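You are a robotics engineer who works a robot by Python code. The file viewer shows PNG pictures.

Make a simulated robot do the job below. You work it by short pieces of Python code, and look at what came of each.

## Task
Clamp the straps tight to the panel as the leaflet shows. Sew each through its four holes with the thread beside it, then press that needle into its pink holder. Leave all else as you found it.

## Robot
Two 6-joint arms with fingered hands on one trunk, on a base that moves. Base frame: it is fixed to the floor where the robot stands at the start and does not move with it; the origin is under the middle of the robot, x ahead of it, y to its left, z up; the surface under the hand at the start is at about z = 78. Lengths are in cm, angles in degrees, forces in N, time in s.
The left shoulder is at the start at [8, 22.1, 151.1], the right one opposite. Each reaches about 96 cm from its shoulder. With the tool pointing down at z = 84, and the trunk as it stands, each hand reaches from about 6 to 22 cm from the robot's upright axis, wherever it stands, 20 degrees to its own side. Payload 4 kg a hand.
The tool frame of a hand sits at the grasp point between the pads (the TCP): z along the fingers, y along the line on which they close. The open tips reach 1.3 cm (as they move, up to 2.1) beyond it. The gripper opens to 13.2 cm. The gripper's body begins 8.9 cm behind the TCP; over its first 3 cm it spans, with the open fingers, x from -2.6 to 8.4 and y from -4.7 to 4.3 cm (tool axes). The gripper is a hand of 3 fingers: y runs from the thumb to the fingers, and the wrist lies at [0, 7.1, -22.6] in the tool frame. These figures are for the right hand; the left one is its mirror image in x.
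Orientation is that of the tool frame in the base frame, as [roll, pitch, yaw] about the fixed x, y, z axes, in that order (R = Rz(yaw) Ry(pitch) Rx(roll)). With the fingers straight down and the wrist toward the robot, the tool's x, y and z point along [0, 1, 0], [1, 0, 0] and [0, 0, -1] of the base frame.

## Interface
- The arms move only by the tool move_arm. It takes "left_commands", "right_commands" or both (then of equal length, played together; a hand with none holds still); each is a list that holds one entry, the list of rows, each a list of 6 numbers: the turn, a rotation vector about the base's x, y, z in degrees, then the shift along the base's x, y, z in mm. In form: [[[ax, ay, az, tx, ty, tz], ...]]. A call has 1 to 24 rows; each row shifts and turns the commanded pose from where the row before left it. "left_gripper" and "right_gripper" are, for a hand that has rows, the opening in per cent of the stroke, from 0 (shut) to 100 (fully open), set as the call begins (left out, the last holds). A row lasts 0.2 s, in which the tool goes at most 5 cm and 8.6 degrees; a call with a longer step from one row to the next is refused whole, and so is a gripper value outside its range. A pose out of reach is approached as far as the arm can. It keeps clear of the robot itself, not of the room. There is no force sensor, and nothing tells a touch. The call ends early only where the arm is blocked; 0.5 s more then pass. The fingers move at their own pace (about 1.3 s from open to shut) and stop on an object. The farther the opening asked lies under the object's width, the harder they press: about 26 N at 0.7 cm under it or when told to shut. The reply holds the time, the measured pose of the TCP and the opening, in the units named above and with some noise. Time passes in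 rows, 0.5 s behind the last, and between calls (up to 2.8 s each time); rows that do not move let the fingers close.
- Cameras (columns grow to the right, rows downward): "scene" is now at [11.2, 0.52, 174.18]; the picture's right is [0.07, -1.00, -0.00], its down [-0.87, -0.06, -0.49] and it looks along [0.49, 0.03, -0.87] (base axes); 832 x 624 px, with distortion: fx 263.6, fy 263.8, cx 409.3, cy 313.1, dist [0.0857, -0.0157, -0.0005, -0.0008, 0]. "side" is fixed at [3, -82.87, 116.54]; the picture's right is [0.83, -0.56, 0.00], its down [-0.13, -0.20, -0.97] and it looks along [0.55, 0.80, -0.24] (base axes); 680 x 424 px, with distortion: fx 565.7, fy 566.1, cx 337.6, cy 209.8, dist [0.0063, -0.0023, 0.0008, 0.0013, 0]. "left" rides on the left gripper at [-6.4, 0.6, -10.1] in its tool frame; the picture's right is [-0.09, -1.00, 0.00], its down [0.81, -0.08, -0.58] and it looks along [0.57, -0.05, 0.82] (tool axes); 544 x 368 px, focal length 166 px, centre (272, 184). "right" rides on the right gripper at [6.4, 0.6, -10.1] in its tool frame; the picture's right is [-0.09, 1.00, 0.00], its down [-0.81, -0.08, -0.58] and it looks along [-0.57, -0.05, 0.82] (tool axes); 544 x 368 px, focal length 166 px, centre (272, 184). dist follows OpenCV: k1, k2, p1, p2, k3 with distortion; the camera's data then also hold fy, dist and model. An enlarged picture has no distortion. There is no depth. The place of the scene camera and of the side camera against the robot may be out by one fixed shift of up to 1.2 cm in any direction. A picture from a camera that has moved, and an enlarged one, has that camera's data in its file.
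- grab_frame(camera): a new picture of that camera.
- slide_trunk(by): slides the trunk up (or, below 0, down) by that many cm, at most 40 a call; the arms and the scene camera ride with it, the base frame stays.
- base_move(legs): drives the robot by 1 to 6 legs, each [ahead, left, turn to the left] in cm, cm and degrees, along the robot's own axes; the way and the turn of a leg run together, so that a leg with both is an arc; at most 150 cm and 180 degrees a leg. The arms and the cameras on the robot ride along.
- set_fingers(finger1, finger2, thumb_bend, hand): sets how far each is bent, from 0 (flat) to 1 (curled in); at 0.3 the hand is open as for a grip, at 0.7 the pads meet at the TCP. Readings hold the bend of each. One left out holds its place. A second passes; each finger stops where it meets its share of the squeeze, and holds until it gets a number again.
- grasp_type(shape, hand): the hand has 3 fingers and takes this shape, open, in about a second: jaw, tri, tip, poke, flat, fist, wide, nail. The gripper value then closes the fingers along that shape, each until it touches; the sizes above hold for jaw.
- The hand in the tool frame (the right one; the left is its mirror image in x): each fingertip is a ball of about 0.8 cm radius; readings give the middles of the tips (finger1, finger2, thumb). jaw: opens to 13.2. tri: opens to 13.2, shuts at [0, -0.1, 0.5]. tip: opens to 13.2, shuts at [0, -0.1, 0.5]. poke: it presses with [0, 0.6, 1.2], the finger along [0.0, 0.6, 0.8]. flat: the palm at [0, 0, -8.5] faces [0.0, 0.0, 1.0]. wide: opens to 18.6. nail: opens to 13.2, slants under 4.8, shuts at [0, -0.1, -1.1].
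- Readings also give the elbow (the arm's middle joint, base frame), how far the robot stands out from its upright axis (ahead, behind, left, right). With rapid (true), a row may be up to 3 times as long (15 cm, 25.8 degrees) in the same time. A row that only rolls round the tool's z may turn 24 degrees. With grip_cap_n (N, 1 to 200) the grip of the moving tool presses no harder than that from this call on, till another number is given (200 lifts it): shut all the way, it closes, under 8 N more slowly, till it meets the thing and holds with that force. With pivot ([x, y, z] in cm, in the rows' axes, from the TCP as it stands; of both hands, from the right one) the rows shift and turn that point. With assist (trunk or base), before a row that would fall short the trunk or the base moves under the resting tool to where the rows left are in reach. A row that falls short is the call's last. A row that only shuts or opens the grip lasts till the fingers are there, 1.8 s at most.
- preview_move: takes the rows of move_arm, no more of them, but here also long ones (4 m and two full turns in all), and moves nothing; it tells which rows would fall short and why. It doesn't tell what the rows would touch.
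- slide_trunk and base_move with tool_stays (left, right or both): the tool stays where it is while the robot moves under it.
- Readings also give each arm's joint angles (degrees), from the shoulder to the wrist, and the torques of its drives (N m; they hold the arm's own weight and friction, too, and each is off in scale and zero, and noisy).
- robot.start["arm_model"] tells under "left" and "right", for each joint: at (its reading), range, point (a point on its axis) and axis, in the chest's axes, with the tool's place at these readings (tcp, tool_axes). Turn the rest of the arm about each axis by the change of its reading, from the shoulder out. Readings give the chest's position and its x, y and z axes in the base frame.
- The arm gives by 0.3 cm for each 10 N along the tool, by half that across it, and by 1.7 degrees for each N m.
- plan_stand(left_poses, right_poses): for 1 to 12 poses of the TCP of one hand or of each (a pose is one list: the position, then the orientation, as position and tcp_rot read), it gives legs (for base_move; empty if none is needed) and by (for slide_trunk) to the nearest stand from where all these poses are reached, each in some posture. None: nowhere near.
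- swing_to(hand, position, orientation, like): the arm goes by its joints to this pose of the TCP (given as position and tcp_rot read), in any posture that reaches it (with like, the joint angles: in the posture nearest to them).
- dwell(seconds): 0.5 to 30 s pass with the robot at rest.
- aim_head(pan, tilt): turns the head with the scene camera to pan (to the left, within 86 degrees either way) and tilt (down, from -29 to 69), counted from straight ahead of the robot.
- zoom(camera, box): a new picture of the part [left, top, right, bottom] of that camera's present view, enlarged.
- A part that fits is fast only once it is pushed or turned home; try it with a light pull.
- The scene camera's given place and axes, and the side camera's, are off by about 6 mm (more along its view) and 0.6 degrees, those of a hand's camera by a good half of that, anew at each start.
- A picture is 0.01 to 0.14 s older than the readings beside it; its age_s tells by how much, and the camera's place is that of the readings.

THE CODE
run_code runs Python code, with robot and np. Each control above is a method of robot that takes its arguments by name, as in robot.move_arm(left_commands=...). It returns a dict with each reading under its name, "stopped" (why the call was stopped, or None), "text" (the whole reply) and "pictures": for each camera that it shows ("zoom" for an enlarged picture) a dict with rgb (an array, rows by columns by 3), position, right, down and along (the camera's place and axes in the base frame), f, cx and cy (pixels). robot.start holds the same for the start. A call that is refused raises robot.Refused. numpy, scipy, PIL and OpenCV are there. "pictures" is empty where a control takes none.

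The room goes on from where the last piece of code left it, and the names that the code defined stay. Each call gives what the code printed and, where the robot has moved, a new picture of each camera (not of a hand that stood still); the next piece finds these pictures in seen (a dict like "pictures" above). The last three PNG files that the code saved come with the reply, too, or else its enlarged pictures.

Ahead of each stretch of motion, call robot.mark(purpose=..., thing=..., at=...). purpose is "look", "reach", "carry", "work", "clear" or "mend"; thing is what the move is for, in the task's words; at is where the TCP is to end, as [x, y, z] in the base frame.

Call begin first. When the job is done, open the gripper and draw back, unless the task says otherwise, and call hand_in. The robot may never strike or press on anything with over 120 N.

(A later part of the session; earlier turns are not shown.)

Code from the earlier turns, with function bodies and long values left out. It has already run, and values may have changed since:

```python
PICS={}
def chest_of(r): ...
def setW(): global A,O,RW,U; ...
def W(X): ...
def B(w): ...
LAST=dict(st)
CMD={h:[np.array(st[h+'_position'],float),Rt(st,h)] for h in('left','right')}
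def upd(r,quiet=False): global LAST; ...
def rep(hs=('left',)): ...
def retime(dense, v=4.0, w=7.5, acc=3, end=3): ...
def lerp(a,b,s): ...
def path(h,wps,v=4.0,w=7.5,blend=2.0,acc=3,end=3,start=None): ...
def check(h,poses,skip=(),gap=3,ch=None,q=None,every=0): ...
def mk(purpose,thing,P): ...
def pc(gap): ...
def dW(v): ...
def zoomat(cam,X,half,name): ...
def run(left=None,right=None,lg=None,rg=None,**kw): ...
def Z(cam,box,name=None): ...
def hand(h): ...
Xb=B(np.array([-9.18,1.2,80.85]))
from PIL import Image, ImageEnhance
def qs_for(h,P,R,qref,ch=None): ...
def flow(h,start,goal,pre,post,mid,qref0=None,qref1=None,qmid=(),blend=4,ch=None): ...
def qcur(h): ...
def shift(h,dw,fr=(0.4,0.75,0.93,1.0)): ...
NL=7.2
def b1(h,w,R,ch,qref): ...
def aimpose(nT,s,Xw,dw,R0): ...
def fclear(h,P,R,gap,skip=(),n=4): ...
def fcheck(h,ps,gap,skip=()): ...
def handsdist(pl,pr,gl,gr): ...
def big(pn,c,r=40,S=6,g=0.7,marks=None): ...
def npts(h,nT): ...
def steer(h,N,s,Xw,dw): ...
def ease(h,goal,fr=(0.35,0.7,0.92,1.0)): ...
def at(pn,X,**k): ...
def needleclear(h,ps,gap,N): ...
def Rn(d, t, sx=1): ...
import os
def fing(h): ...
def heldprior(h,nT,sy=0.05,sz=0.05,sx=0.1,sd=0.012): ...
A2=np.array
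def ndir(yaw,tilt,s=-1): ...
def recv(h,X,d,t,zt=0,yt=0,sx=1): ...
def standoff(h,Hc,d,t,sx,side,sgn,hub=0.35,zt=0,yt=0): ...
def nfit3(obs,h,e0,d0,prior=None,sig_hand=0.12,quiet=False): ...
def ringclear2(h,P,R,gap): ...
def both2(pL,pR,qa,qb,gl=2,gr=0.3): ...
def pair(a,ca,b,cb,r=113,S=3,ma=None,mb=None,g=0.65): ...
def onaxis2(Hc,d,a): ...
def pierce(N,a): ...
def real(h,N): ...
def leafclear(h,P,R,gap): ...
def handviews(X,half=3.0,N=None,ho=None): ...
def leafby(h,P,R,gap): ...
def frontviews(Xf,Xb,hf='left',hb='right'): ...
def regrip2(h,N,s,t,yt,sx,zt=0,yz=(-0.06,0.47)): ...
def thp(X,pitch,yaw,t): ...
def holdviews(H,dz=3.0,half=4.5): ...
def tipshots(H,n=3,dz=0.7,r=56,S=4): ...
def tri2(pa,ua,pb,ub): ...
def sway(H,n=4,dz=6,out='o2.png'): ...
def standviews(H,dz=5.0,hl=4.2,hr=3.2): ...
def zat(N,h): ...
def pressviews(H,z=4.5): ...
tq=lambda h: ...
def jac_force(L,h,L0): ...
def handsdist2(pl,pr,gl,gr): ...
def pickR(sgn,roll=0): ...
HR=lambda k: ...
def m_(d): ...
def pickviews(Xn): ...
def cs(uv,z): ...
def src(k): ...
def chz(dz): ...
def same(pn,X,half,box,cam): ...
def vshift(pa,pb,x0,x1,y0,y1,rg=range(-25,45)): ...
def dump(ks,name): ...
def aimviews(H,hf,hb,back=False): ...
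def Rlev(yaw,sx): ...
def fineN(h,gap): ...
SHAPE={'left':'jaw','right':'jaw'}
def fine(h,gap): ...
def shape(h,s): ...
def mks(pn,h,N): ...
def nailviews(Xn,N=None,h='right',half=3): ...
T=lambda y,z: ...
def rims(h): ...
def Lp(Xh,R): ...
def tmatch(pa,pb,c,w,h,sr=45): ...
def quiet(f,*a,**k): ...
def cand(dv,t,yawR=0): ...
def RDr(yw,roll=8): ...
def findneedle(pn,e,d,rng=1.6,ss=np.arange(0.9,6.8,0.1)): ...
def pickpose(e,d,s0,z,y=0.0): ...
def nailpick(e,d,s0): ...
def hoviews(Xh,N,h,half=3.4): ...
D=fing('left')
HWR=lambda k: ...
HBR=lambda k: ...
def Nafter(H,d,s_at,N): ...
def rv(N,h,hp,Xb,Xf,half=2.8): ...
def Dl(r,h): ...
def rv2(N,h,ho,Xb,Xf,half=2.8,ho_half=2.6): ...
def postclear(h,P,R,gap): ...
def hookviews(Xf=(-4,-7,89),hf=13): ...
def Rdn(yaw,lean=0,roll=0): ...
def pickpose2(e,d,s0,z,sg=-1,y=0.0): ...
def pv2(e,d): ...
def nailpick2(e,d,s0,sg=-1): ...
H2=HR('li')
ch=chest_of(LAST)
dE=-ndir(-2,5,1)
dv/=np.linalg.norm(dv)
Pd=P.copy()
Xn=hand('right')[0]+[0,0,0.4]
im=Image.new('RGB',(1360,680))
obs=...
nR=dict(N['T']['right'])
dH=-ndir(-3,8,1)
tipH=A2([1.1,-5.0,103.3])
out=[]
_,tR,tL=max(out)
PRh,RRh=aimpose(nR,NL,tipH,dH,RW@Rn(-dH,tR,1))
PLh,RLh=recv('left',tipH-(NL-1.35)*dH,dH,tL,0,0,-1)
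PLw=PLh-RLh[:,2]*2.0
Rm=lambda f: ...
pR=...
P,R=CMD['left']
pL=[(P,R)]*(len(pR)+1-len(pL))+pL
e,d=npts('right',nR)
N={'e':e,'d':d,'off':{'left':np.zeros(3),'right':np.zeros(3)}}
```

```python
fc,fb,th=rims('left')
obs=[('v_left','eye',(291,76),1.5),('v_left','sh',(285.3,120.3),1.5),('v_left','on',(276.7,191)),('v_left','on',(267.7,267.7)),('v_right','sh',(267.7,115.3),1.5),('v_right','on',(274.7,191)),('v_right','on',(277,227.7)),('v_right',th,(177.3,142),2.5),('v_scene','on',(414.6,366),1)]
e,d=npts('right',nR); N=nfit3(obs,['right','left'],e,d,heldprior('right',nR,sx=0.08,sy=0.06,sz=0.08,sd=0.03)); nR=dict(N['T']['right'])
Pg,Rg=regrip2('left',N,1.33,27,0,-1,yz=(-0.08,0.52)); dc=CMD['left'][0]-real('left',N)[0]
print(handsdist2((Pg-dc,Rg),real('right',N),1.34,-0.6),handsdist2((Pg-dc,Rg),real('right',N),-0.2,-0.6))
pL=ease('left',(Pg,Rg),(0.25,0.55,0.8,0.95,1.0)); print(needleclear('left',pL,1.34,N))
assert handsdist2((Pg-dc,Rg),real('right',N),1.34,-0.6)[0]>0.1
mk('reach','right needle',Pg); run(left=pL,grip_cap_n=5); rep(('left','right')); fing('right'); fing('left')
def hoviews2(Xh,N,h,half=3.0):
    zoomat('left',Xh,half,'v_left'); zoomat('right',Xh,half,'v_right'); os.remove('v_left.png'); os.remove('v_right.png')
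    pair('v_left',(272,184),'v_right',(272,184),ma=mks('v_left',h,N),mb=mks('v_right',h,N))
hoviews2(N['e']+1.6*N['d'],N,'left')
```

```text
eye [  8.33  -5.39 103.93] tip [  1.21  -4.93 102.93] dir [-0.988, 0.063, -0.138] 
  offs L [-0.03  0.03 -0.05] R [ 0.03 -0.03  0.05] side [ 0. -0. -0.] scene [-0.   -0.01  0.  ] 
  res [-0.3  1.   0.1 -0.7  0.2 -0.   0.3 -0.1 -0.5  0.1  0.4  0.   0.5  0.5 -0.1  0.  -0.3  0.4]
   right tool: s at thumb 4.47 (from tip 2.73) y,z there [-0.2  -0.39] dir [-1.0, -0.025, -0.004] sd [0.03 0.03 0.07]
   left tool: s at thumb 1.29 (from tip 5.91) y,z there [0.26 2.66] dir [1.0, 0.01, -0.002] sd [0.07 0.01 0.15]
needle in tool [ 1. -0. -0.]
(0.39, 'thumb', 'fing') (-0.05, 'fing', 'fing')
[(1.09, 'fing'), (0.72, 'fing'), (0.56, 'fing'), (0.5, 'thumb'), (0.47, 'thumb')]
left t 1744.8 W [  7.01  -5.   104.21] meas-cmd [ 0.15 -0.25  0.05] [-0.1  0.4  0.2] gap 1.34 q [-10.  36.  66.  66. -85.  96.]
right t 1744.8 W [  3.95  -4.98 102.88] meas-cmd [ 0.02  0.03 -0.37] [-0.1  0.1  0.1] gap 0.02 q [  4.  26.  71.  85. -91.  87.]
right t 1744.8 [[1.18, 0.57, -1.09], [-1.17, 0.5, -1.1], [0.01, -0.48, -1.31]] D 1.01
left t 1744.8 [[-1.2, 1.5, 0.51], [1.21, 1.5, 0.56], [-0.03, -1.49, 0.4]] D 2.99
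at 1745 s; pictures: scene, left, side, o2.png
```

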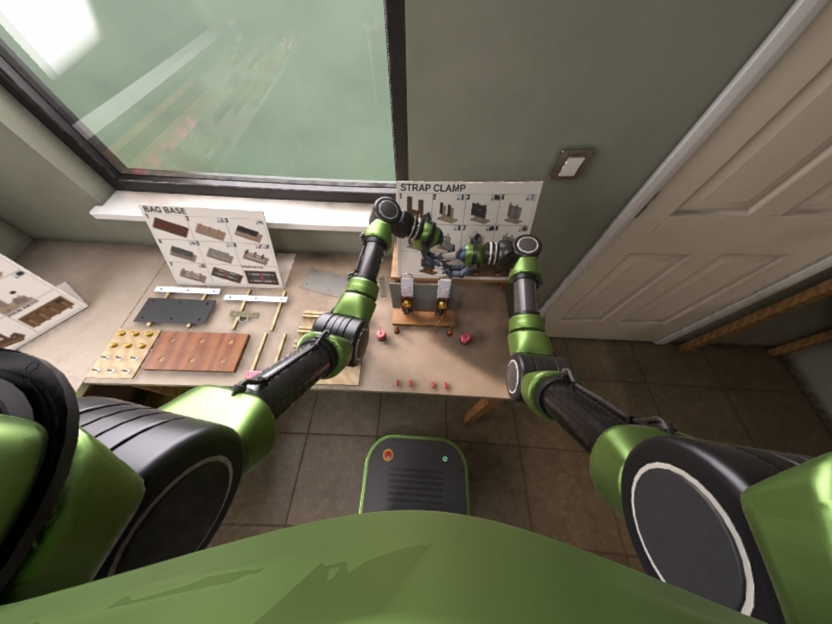

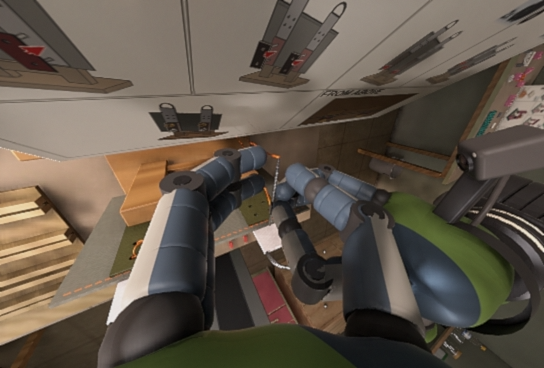

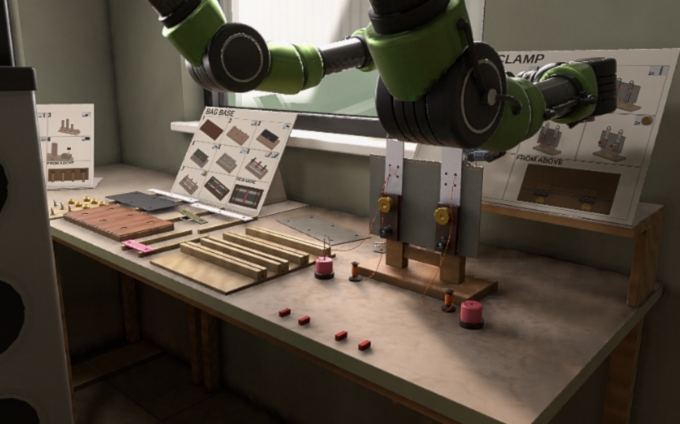

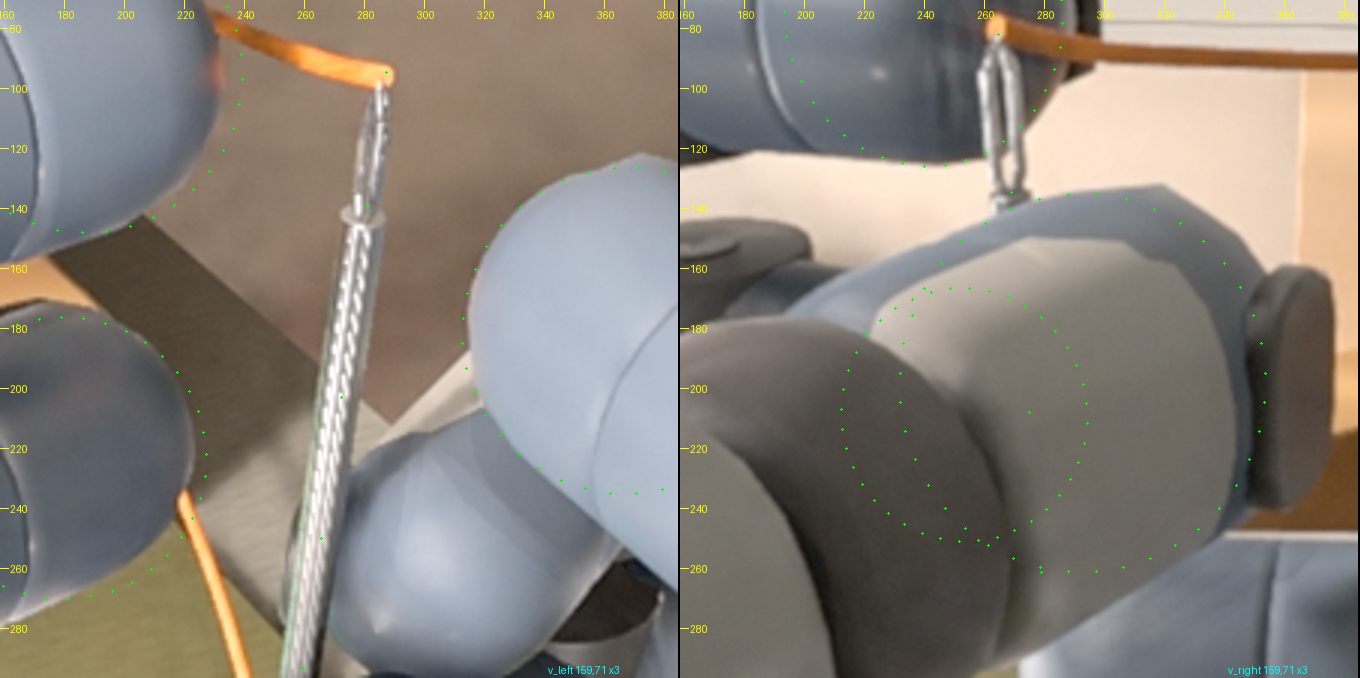

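```python
fc,fb,th=rims('left')
obs=[('v_left','eye',(287.7,96.7),1.5),('v_left','sh',(280,143),1.5),('v_left','on',(270.7,214.3)),('v_left','on',(260,291)),('v_right','eye',(264.7,82.7),1.5),('v_right','sh',(269,137),1.5),
('v_right',fc,(242.3,125.3),1.5),('v_right',fc,(277.3,109.3),2),('v_right',fc,(284,99.3),2),('v_right',th,(337.3,142.7),3),('v_right',th,(340.7,249.3),3)]
e,d=npts('right',nR); N=nfit3(obs,['right','left'],e,d,heldprior('right',nR,sx=0.05,sy=0.04,sz=0.05,sd=0.015))
print(handsdist2(real('left',N),real('right',N),-0.2,-0.6))
nL=dict(N['T']['left']); H2=HR('li'); dE=-ndir(-2,4,1); d2=-ndir(-3.5,5.5,1); ch=chest_of(LAST)
dcL=CMD['left'][0]-real('left',N)[0]; dRL=CMD['left'][1]@hand('left')[1].T; dcR=CMD['right'][0]-real('right',N)[0]; print(RW.T@dcL,RW.T@dcR)
P1,R1=aimpose(nL,NL,onaxis2(H2,dE,0.45),dE,RW@Rn(-dE,26,-1)); print(W(P1),leafby('left',P1,R1,0))
mid=aimpose(nL,NL,[0.9,-5.0,100.5],-ndir(-2,7,1),RW@Rn(ndir(-2,7,1),26,-1))
pLa=path('left',[(mid[0]+dcL,dRL@mid[1]),(P1+dcL,dRL@R1)],v=1.4,w=4,blend=2,acc=3,end=4); check('left',pLa,gap=0); print([leafclear('left',p-dcL,r,0)[0] for p,r in pLa],min(min(ringclear2('left',p,r,0)) for p,r in pLa))
P,R=CMD['right']; Pr=P-R[:,2]*6+dW([-0.3,0,0]); SHAPE['right']='jaw'
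print('open',handsdist(tuple(CMD['left']),(Pr,R),0,13.2),fclear('right',Pr,R,13.2,n=3),ringclear2('right',Pr,R,13.2))
PRf,RRf=recv('right',H2+2.3*d2,d2,-58,0,-5,-1); PRp=PRf+dW(d2)*1.0-RRf[:,2]*2.2+dcR; print(b1('right',W(PRf),RRf,ch,[1,13,90,19,-92,-88]),fclear('right',PRf,RRf,1.4,n=4))
dR=flow('right',(Pr,R),(PRp,RRf),dW([-0.3,-1.5,1.0]),dW([-0.5,-1.5,0.8]),[B([-1,-16,109]),B([-5.5,-14,106])],qref1=[1,13,90,19,-92,-88],qmid=[A2([2,18,85,50,-92,0.])],blend=4)
pRa=retime(dR,3,8.4,acc=2,end=3); check('right',pRa,gap=2,q=qs_for('right',Pr,R,qcur('right'),ch)); fcheck('right',pRa,2); print(len(pRa),len(pLa),[min(ringclear2('right',p,r,max(2,13.2-2*i)))[0] for i,(p,r) in enumerate(pRa)],[fclear('right',p,r,max(2,13.2-2*i),n=1)[0][:2] for i,(p,r) in enumerate(pRa[:7])])
print([handsdist(pLa[min(i,len(pLa)-1)],pRa[i],0,max(2,13.2-2*i))[0] for i in range(len(pRa))]); SHAPE['right']='nail'
```

```text
eye [  8.31  -5.38 103.97] tip [  1.19  -4.93 102.96] dir [-0.988, 0.063, -0.139] 
  offs L [-0.02 -0.   -0.07] R [0.02 0.   0.07] side [0. 0. 0.] scene [0. 0. 0.] 
  res [-0.5  0.8  0.5 -0.3 -0.1 -0.1  0.2  0.2  0.2 -0.8  0.  -0.6 -0.6  1.4  1.5 -0.1 -0.2 -0.7 -0.   0.1  0. ]
   right tool: s at thumb 4.46 (from tip 2.74) y,z there [-0.21 -0.42] dir [-1.0, -0.025, -0.004] sd [0.02 0.05 0.05]
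   left tool: s at thumb 1.33 (from tip 5.87) y,z there [-0.08  0.46] dir [1.0, 0.006, 0.003] sd [0.02 0.01 0.03]
(-0.1, 'fing', 'fing')
[-0.1   0.26  0.01] [-0.05 -0.06  0.34]
[ 6.29 -4.92 98.3 ] {'fing': 1.3, 'thumb': 2.7, 'hub': 1.1, 'palm': 5.7, 'box': 10.9, 'cam': 1.9, 'wrist': 6.7}
left 7 rows; ikerr 0.0 joint margin (np.float64(30.1), 0, array([-10.,  36.,  64.,  65., -85.,  95.])) max step 2 end q [-10.  37.  56.  65. -81.  92.] 
   clear [(1.0, 'leaflet', 'cam', 6), (2.9, 'sL', 'box', 6), (3.5, 'postR', 'tip', 6), (4.6, 'pan', 'finger', 3)]
[3.2, 2.9, 2.4, 1.9, 1.5, 1.2, 1.1] (3.57, 'box')
open (np.float64(1.0), 'palm', 'thumb') [(4.0, 'pan', 'fing'), (5.3, 'sR', 'thumb'), (5.8, 'gR', 'fing')] [(9.56, 'thumb'), (5.56, 'thumb')]
(21, [-2, 14, 90, 17, -94, -86]) [(-0.0, 'sR', 'hub'), (0.3, 'pan', 'hub'), (0.6, 'gR', 'hub'), (0.9, 'redR', 'thumb')]
right 26 rows; ikerr 0.0 joint margin (np.float64(7.5), 10, array([  14.,    5.,  110.,   61., -108.,   21.])) max step 9 end q [  0.  13.  95.  18. -97. -87.] 
   clear [(1.3, 'sR', 'tip', 25), (1.6, 'pan', 'tip', 25), (1.9, 'gR', 'tip', 25)]
  fine right [(1.3, 'sR', 'hub', 25), (1.6, 'pan', 'fing', 25), (1.9, 'gR', 'fing', 25), (2.5, 'redR', 'thumb', 25), (2.7, 'nutR', 'thumb', 25)]
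26 7 [5.93, 4.99, 4.15, 3.75, 3.94, 4.62, 5.29, 5.56, 5.73, 5.81, 5.88, 5.96, 5.98, 5.83, 5.28, 4.8, 4.45, 4.09, 3.49, 2.84, 2.29, 1.91, 1.8, 1.79, 1.61, 1.35] [(5.1, 'pan'), (5.0, 'sR'), (4.0, 'sR'), (3.2, 'sR'), (3.1, 'sR'), (3.8, 'sR'), (4.6, 'sR')]
[np.float64(1.3), np.float64(2.8), np.float64(4.1), np.float64(5.5), np.float64(6.8), np.float64(7.8), np.float64(8.6), np.float64(9.2), np.float64(9.6), np.float64(10.0), np.float64(10.2), np.float64(10.2), np.float64(10.2), np.float64(10.0), np.float64(9.8), np.float64(9.4), np.float64(9.0), np.float64(8.6), np.float64(8.2), np.float64(7.9), np.float64(7.7), np.float64(7.6), np.float64(7.4), np.float64(7.4), np.float64(7.2), np.float64(7.1)]
at 1745 s; pictures: none, as the robot has not moved
```

```python
P,R=CMD['left']; h0=hand('left')[0]
run(left=[(P+R@[0.0,-0.06,-0.085],R)]); mv=R.T@(hand('left')[0]-h0); print('moved',mv.round(2))
assert 0.485<0.46-mv[2]<0.57
nL={'eT':nL['eT']-mv,'dT':nL['dT']}; nL['eT'][1]=-0.08
def sfclose(h,outer_is_1=True,o=0.727,i=0.722,t=0.702):
    r=robot.set_fingers(finger1=o if outer_is_1 else i,finger2=i if outer_is_1 else o,thumb_bend=t,hand=h); upd(r); print(r[h+'_bend']); return fing(h)
D=sfclose('left'); fing('right'); zoomat('left',N['e']+1.6*N['d'],3,'k_left'); os.remove('k_left.png')
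if 1.3<D<1.62:
    P,R=CMD['right']; mk('clear','right needle',Pr)
    run(right=[(P,R)]*2+ease('right',(Pr,R),(0.12,0.35,0.65,0.9,1.0)),rg=pc(2.0)); D=fing('left')
    shape('right','jaw')
    if D>1.25:
        pLa=path('left',[(mid[0]+dcL,dRL@mid[1]),(P1+dcL,dRL@R1)],v=1.1,w=4,blend=2,acc=3,end=4); pR1=retime(dR[:112],3,8.4,acc=2,end=2); print(len(pLa),len(pR1))
        mk('carry','right needle',P1); run(left=[tuple(CMD['left'])]*2+pLa,right=pR1,rg=pc(1.4)); fing('left'); rep(('left','right'))
Xb=H2+[1.2,0,0]; zoomat('left',B(Xb),3.0,'v_left'); zoomat('right',B(Xb),3.0,'v_right'); zoomat('scene',B(Xb+[2,0,0]),2,'v_scene'); zoomat('side',B(H2),2,'v_side'); [os.remove(n+'.png') for n in('v_left','v_right','v_scene','v_side')]
pair('v_left',(272,184),'v_right',(272,184)); im=Image.new('RGB',(1360,680)); im.paste(big('k_left',(272,184),r=113,S=3),(0,0)); im.paste(at('v_scene',B(Xb+[2,0,0]),r=68,S=5),(680,0)); im.save('o1.png')
```

```text
moved [-0.03 -0.06  0.03]
Traceback (most recent call last):
  File "code767", line 3, in <module>
    assert 0.485<0.46-mv[2]<0.57
           ^^^^^^^^^^^^^^^^^^^^^
AssertionError
at 1745 s; pictures: scene, side
```

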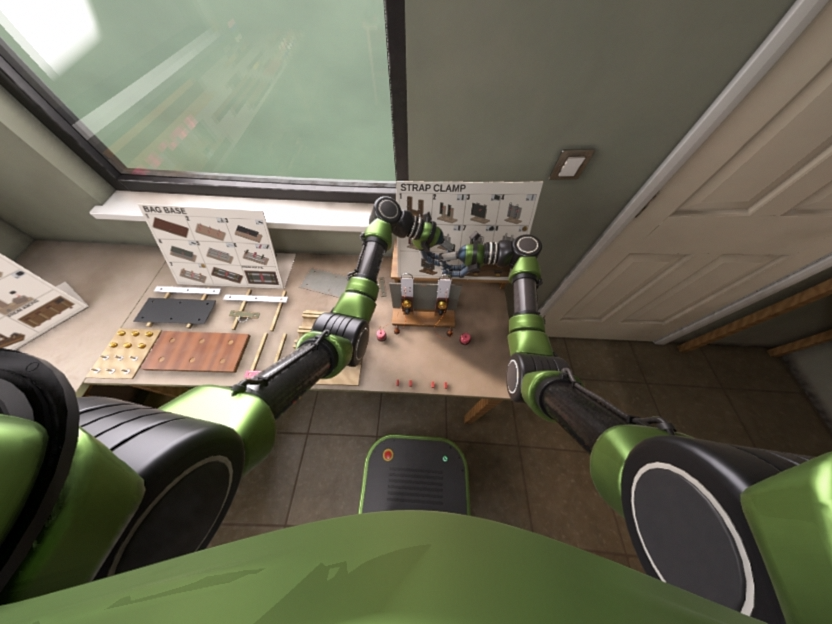

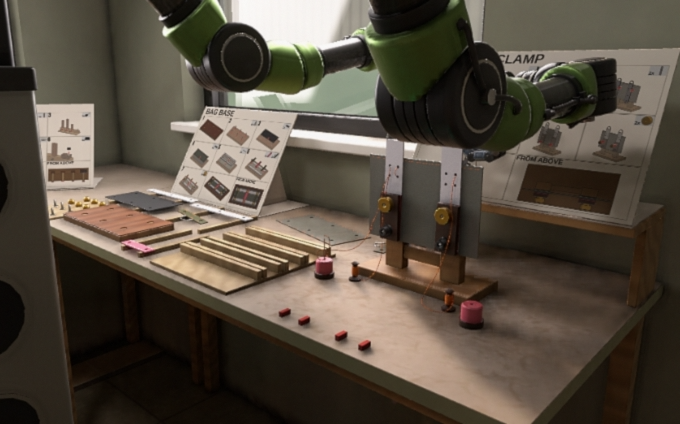

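```python
import cv2
def retrack(obs,w=16,sr=22):
    """new pictures with the same boxes; every pixel observation follows by template matching"""
    old={}
    for pn in {o[0] for o in obs}:
        old[pn]=np.asarray(PICS[pn]['rgb']).astype(np.float32); Z(PICS[pn]['cam'],PICS[pn]['box'],pn)
        if os.path.exists(pn+'.png'): os.remove(pn+'.png')
    out=[]
    for o in obs:
        pad=w+sr+2; a=cv2.copyMakeBorder(old[o[0]],pad,pad,pad,pad,cv2.BORDER_REPLICATE); b=cv2.copyMakeBorder(np.asarray(PICS[o[0]]['rgb']).astype(np.float32),pad,pad,pad,pad,cv2.BORDER_REPLICATE)
        x,y=int(round(o[2][0]))+pad,int(round(o[2][1]))+pad; m=cv2.matchTemplate(b[y-w-sr:y+w+sr+1,x-w-sr:x+w+sr+1],a[y-w:y+w+1,x-w:x+w+1],cv2.TM_CCOEFF_NORMED)
        yy,xx=np.mgrid[-sr:sr+1,-sr:sr+1]; m2=m-2e-5*(xx**2+yy**2); j,i=np.unravel_index(m2[1:-1,1:-1].argmax(),(2*sr-1,2*sr-1)); j+=1; i+=1
        sub=lambda l,c,r:float(np.clip(0.5*(l-r)/(l-2*c+r-1e-9),-0.5,0.5)); dx=i-sr+sub(*m2[j,i-1:i+2]); dy=j-sr+sub(*m2[j-1:j+2,i])
        if m[j,i]>0.7: out.append((o[0],o[1],(o[2][0]+dx,o[2][1]+dy))+tuple(o[3:]))
        print('(%.1f,%.1f|%.2f)'%(dx,dy,m[j,i]),end=' ')
    print(); return out
def yz(N,h,s=None):
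    T=N['T'][h]; s0=-T['eT'][0]/T['dT'][0]; return s0,*(T['eT']+s0*T['dT'])[1:]
for it in range(3):
    obs=retrack(obs); e,d=npts('right',nR); N=nfit3(obs,['right','left'],e,d,heldprior('right',nR,sx=0.05,sy=0.04,sz=0.05,sd=0.015),quiet=True); s_,y_,z_=yz(N,'left'); print('s %.2f y %.2f z %.2f'%(s_,y_,z_))
    if 0.495<z_<0.56 and abs(y_+0.08)<0.14: break
    if it==2: raise RuntimeError('not centred')
    P,R=CMD['left']; run(left=[(P+R@[0,y_+0.08,(z_-0.525)*1.2],R)])
nL=dict(N['T']['left'])
def sfclose(h,outer_is_1=True,o=0.727,i=0.722,t=0.702):
    r=robot.set_fingers(finger1=o if outer_is_1 else i,finger2=i if outer_is_1 else o,thumb_bend=t,hand=h); upd(r); print(r[h+'_bend']); return fing(h)
D=sfclose('left'); fing('right'); zoomat('left',N['e']+1.6*N['d'],3,'k_left'); os.remove('k_left.png')
if 1.3<D<1.62:
    P,R=CMD['right']; mk('clear','right needle',Pr)
    run(right=[(P,R)]*2+ease('right',(Pr,R),(0.12,0.35,0.65,0.9,1.0)),rg=pc(2.0)); D=fing('left')
    shape('right','jaw')
    if D>1.25:
        pLa=path('left',[(mid[0]+dcL,dRL@mid[1]),(P1+dcL,dRL@R1)],v=1.1,w=4,blend=2,acc=3,end=4); pR1=retime(dR[:112],3,8.4,acc=2,end=2); print(len(pLa),len(pR1))
        mk('carry','right needle',P1); run(left=[tuple(CMD['left'])]*2+pLa,right=pR1,rg=pc(1.4)); fing('left'); rep(('left','right'))
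Xb=H2+[1.2,0,0]; zoomat('left',B(Xb),3.0,'v_left'); zoomat('right',B(Xb),3.0,'v_right'); zoomat('scene',B(Xb+[2,0,0]),2,'v_scene'); [os.remove(n+'.png') for n in('v_left','v_right','v_scene')]
pair('v_left',(272,184),'v_right',(272,184)); im=Image.new('RGB',(1360,680)); im.paste(big('k_left',(272,184),r=113,S=3),(0,0)); im.paste(at('v_scene',B(Xb+[2,0,0]),r=68,S=5),(680,0)); im.save('o1.png')
```

```text
(-4.5,0.6|0.92) (-4.2,-0.3|0.91) (-4.0,-0.2|0.98) (-3.6,-0.1|0.93) (-0.0,0.0|0.99) (-0.4,-2.4|0.92) (-1.9,-1.8|1.00) (-0.4,-3.4|0.96) (-0.9,-2.3|0.96) (-2.0,-2.0|1.00) (-3.0,-0.1|0.97) 
s 1.30 y -0.01 z 0.50
[0.71, 0.71, 0.7]
left t 1746.8 [[-1.19, 0.59, 0.39], [1.17, 0.65, 0.4], [-0.05, -1.0, 0.51]] D 1.62
right t 1746.8 [[1.18, 0.57, -1.09], [-1.17, 0.5, -1.1], [0.01, -0.48, -1.31]] D 1.01
at 1747 s; pictures: scene, left, side, o2.png, o1.png
```

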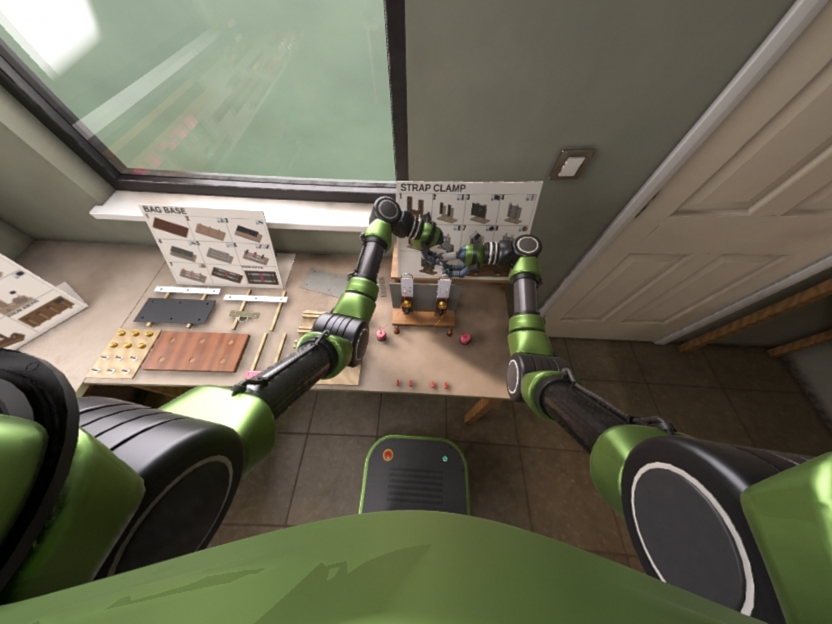

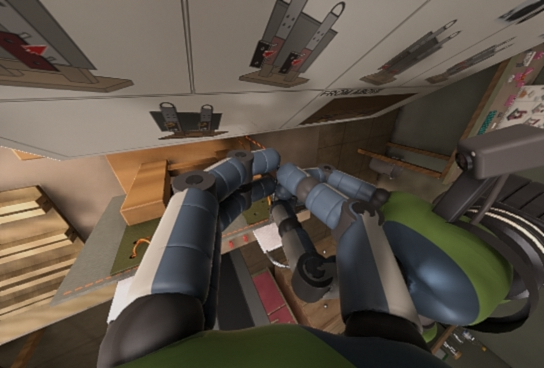

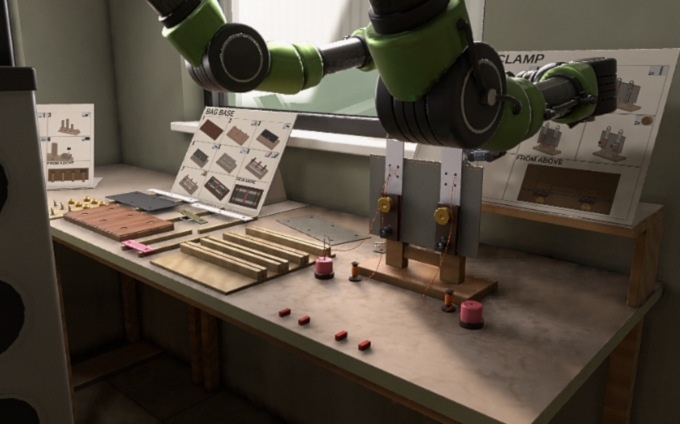

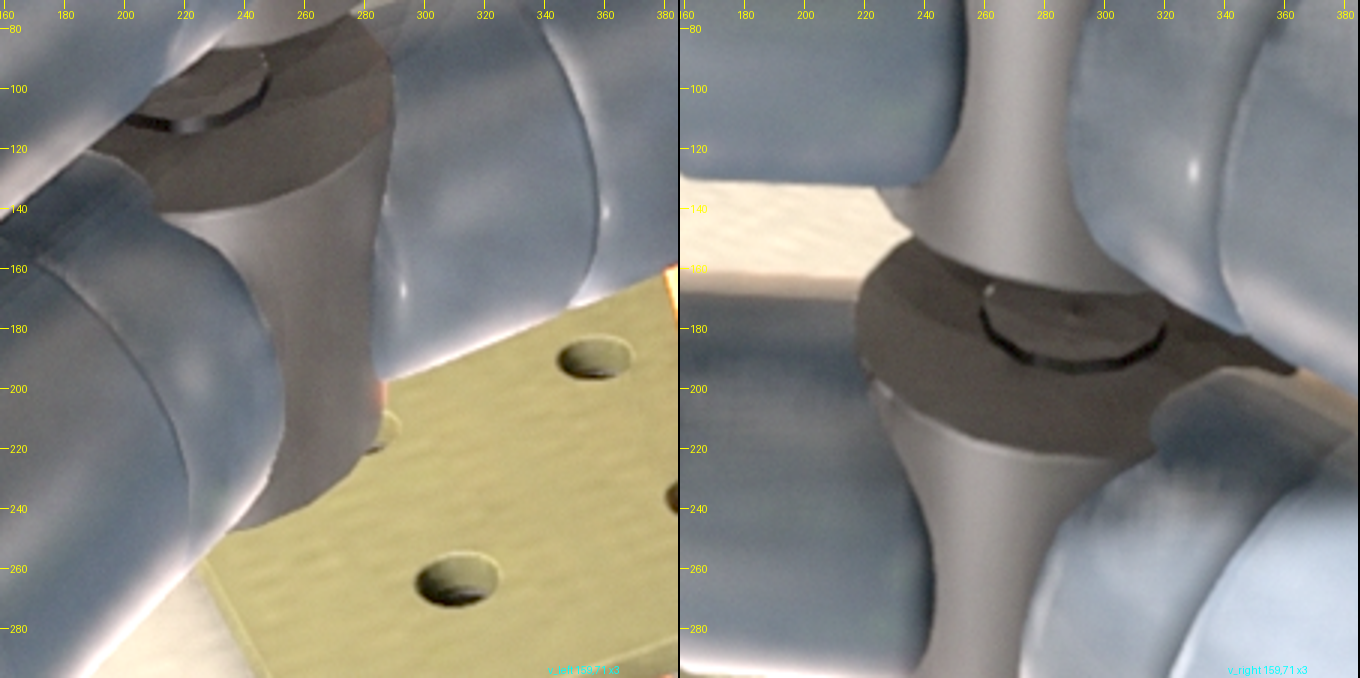

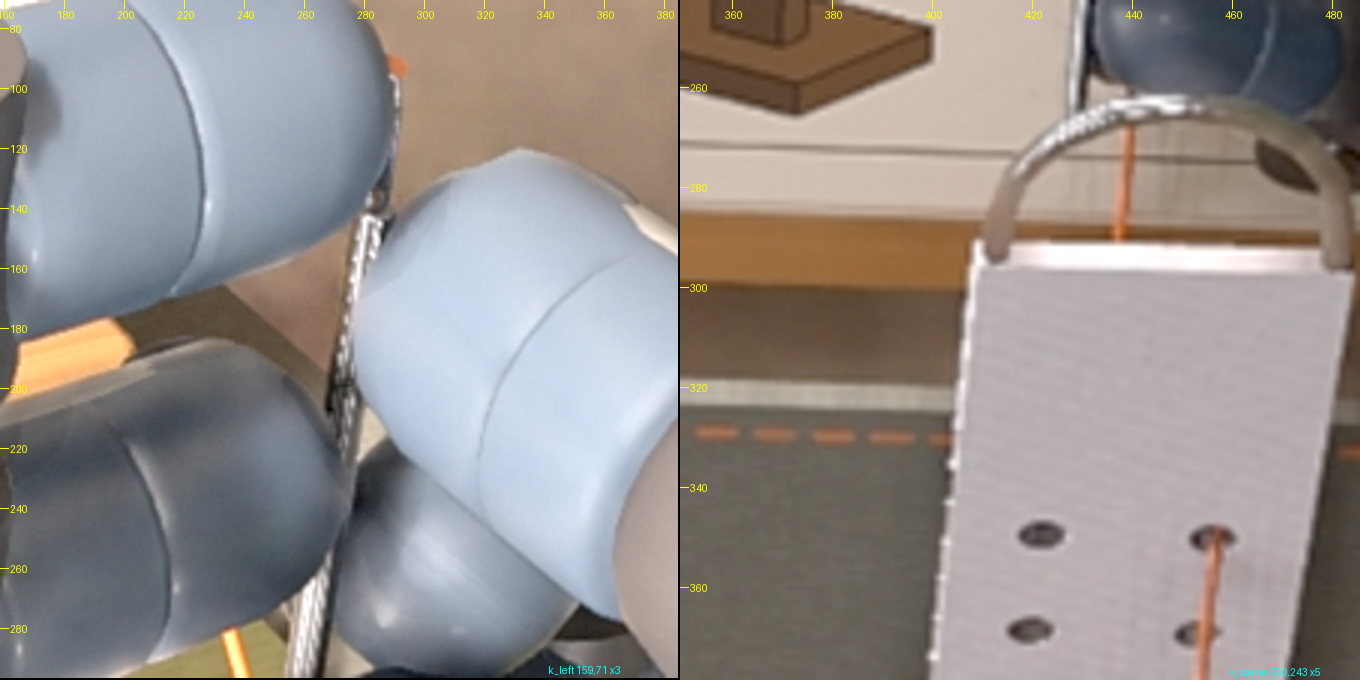

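```python
P,R=CMD['right']; mk('clear','right needle',Pr); nL['eT'][1]=-0.12
run(right=[(P,R)]*2+ease('right',(Pr,R),(0.12,0.35,0.65,0.9,1.0)),rg=pc(2.0)); D=fing('left'); zoomat('left',N['e']+3*N['d'],4,'k_left'); os.remove('k_left.png')
if D>1.25:
    shape('right','jaw')
    pLa=path('left',[(mid[0]+dcL,dRL@mid[1]),(P1+dcL,dRL@R1)],v=1.1,w=4,blend=2,acc=3,end=4); pR1=retime(dR[:112],3,8.4,acc=2,end=2); print(len(pLa),len(pR1))
    mk('carry','right needle',P1); run(left=[tuple(CMD['left'])]*2+pLa,right=pR1,rg=pc(1.4)); fing('left'); rep(('left','right'))
Xb=H2+[1.2,0,0]; zoomat('left',B(Xb),3.0,'v_left'); zoomat('right',B(Xb),3.0,'v_right'); zoomat('scene',B(Xb+[2,0,0]),2,'v_scene'); [os.remove(n+'.png') for n in('v_left','v_right','v_scene')]
pair('v_left',(272,184),'v_right',(272,184)); im=Image.new('RGB',(1360,680)); im.paste(big('k_left',(272,184),r=113,S=3),(0,0)); im.paste(at('v_scene',B(Xb+[2,0,0]),r=68,S=5),(680,0)); im.save('o1.png')
```

```text
left t 1749.6 [[-1.2, 0.47, 0.31], [1.24, 0.67, 0.26], [0.02, -0.96, 0.41]] D 1.53
8 12
left t 1753.5 [[-1.2, 0.47, 0.31], [1.24, 0.67, 0.26], [0.02, -0.96, 0.41]] D 1.53
left t 1753.5 W [ 6.39 -4.88 98.47] meas-cmd [ 0.21 -0.22  0.16] [-0.2 -0.  -0.1] gap 0.38 q [-11.  36.  57.  65. -82.  92.]
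right t 1753.5 W [ -3.38 -14.78 106.96] meas-cmd [ 0.14  0.08 -0.34] [-0.1  0.2 -0.1] gap 1.54 q [  14.    3.  111.   59. -108.   16.]
at 1754 s; pictures: scene, right, left, side, o2.png, o1.png
```

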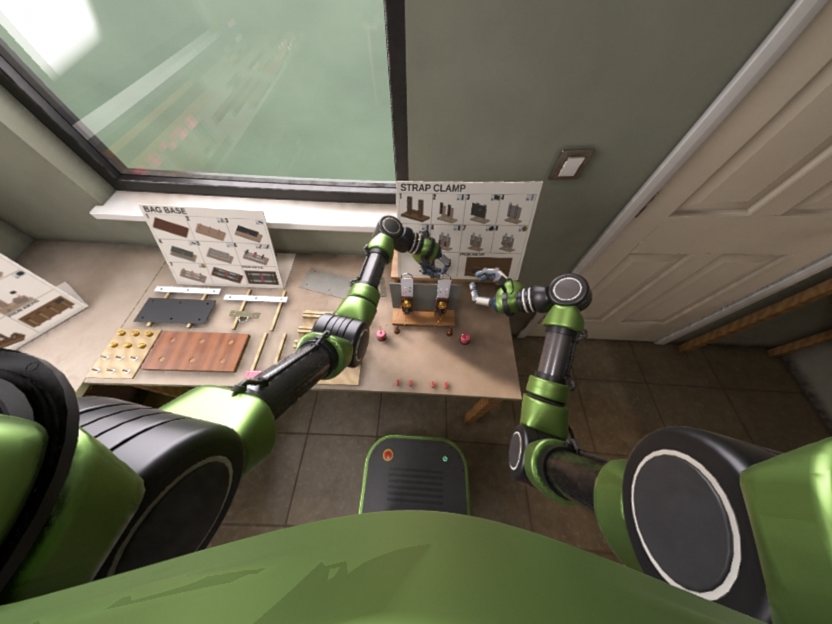

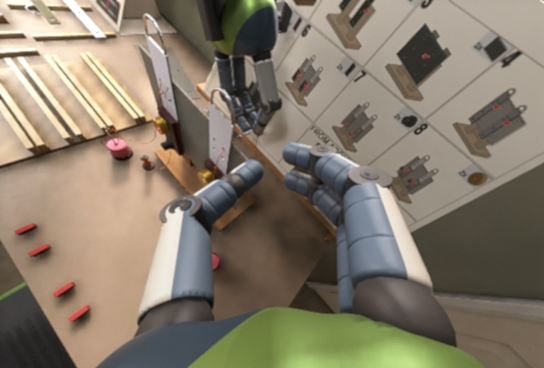

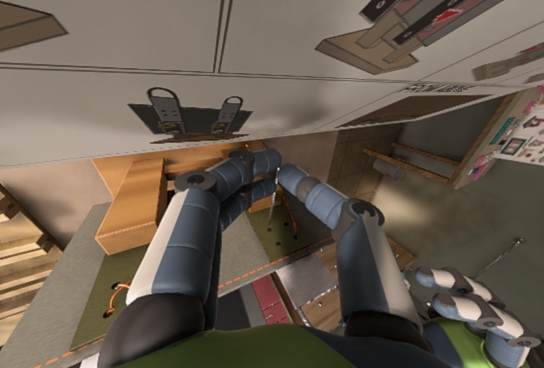

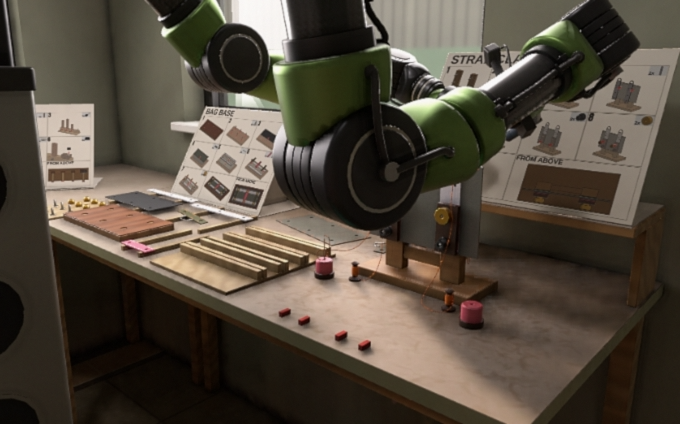

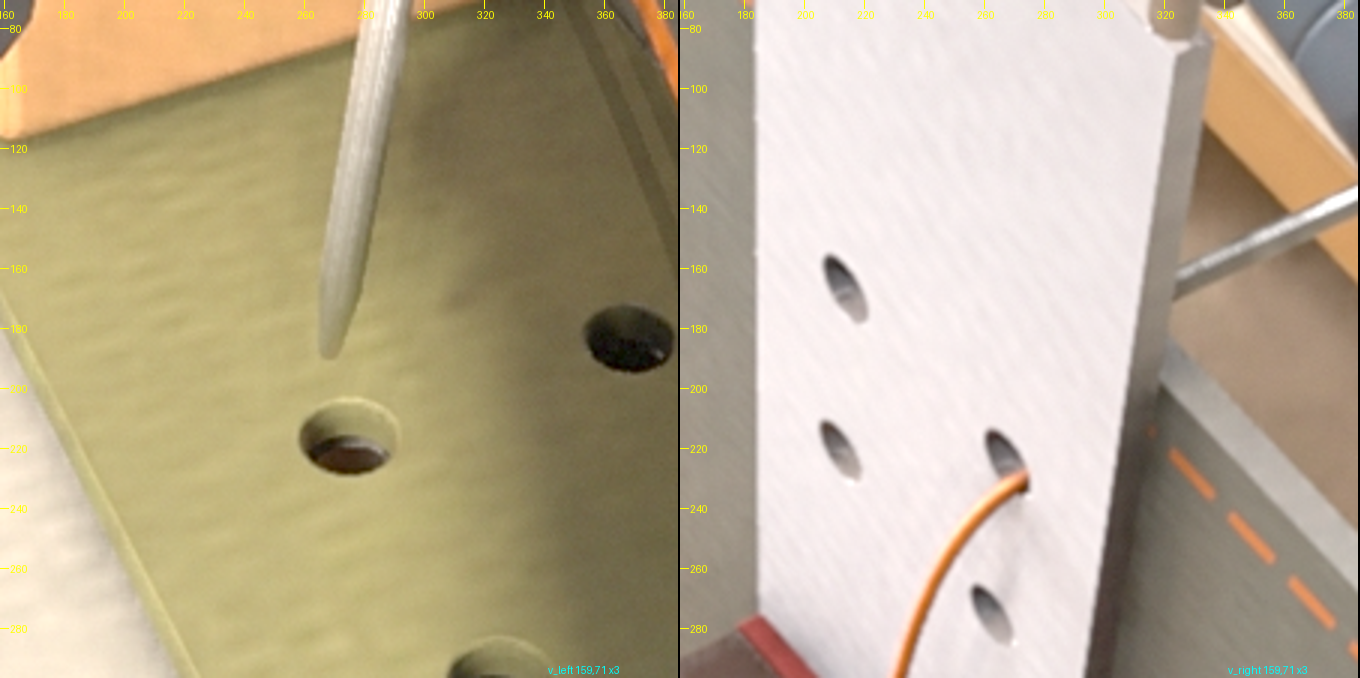

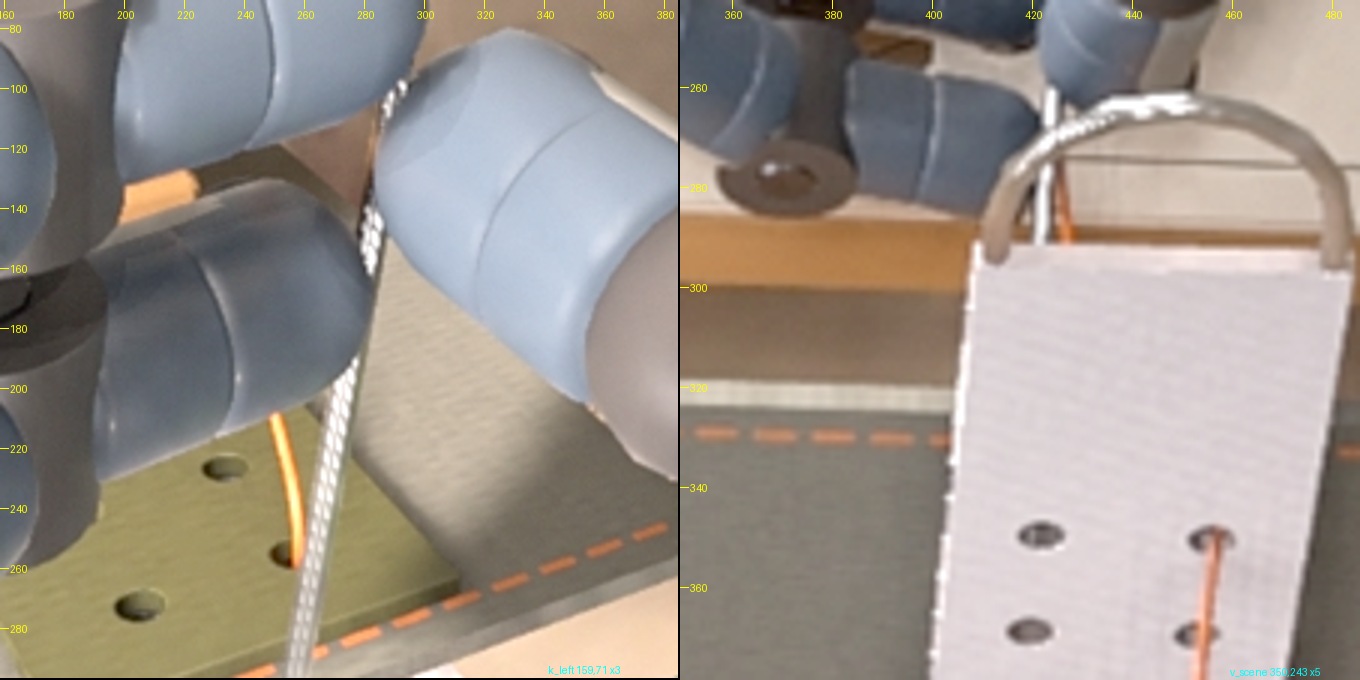

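```python
obs=[('v_left','tip',(268.7,190.3)),('v_left','on',(285.7,84.3)),('v_left','on',(274.3,157.7)),('v_left',HBR('li'),(275.3,216.3)),('v_left',HBR('lo'),(368.7,183.7),1.5),
('v_right','on',(325.7,166)),('v_right','on',(382.3,138.7)),('v_right',HWR('ui'),(214.3,167.3)),('v_right',HWR('li'),(212.7,221)),('v_right',HWR('lo'),(263.7,275.7)),('v_right',HWR('uo'),(268.7,224.7),1.5),
('v_scene','on',(422.4,289.4),0.5),('v_scene','on',(424.4,263),0.5),('v_scene',HWR('ui'),(422.2,350),0.5),('v_scene',HWR('li'),(420,369.2),0.5)]
e,d=npts('left',nL); N=nfit3(obs,['left'],e,d,heldprior('left',nL,sx=0.05,sy=0.08,sz=0.12,sd=0.04))
print(pierce(N,-0.2),pierce(N,-0.95),'want',onaxis2(H2,dE,-0.2),onaxis2(H2,dE,-0.95))
if np.abs(pierce(N,-0.2)-onaxis2(H2,dE,-0.2)).max()<0.45 and yz(N,'left')[2]<0.75:
    nL=dict(N['T']['left']); g0=steer('left',N,NL,onaxis2(H2,dE,0.15),dE); g=steer('left',N,NL,onaxis2(H2,dE,-0.3),dE)
    pR2=retime(dR[111:],3,8.4,acc=2,end=3); pL=ease('left',g0,(0.5,1.0))+[g0]*2+[lerp(g0,g,0.4),lerp(g0,g,0.8),g]; print(len(pR2),leafclear('left',g[0]-dcL,g[1],0))
    mk('work','right needle',g[0]); run(left=[tuple(CMD['left'])]*(len(pR2)-len(pL))+pL,right=pR2); fing('left'); rep(('left','right'))
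    zoomat('left',B(H2+[1.0,0,0]),3.0,'v_left'); zoomat('right',B(H2+[-0.9,0,0]),2.6,'v_right'); zoomat('left',npts('left',nL)[0]+3*N['d'],4,'k2_left'); zoomat('scene',B(H2+[3.2,0,0]),2,'v_scene'); [os.remove(n+'.png') for n in('v_left','v_right','v_scene','k2_left')]
    pair('v_left',(272,184),'v_right',(272,184)); im=Image.new('RGB',(1360,680)); im.paste(big('k2_left',(272,184),r=113,S=3),(0,0)); im.paste(at('v_scene',B(H2+[3.2,0,0]),r=68,S=5),(680,0)); im.save('o1.png')
```

```text
eye [ 7.55 -5.25 97.98] tip [ 0.39 -4.85 97.37] dir [-0.995, 0.055, -0.084] 
  offs L [-0.13  0.02 -0.1 ] R [0.17 0.12 0.15] side [-0. -0. -0.] scene [0.19 0.09 0.12] 
  res [ 0.2 -0.2  0.2 -0.2 -0.3 -0.2  0.1  0.6 -0.5  0.1  0.3 -0.3  0.6  0.  -0.4  0.1 -0.3  0.2  0.1 -0.1 -0.   0.1 -0.  -0.2  0.4  0.2  0.6 -0.   0.4
 -0. ]
   left tool: s at thumb 1.28 (from tip 5.92) y,z there [-0.11  0.58] dir [1.0, 0.022, 0.0] sd [0.04 0.03 0.08]
[-0.2  -4.82 97.32] [-0.95 -4.78 97.26] want [-0.2  -4.96 97.47] [-0.95 -4.94 97.42]
15 (1.7, 'hub')
left t 1757.2 [[-1.2, 0.47, 0.31], [1.24, 0.67, 0.26], [0.02, -0.96, 0.41]] D 1.53
left t 1757.2 W [ 5.54 -4.85 98.43] meas-cmd [ 0.03 -0.2   0.12] [-0.   0.1 -0.1] gap 0.38 q [-11.  34.  60.  65. -81.  95.]
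right t 1757.2 W [-4.25 -6.72 98.7 ] meas-cmd [-0.04  0.24 -0.26] [ 0.1  0.  -0.1] gap 1.54 q [  0.  12.  95.  18. -97. -87.]
at 1757 s; pictures: scene, right, left, side, o2.png, o1.png
```

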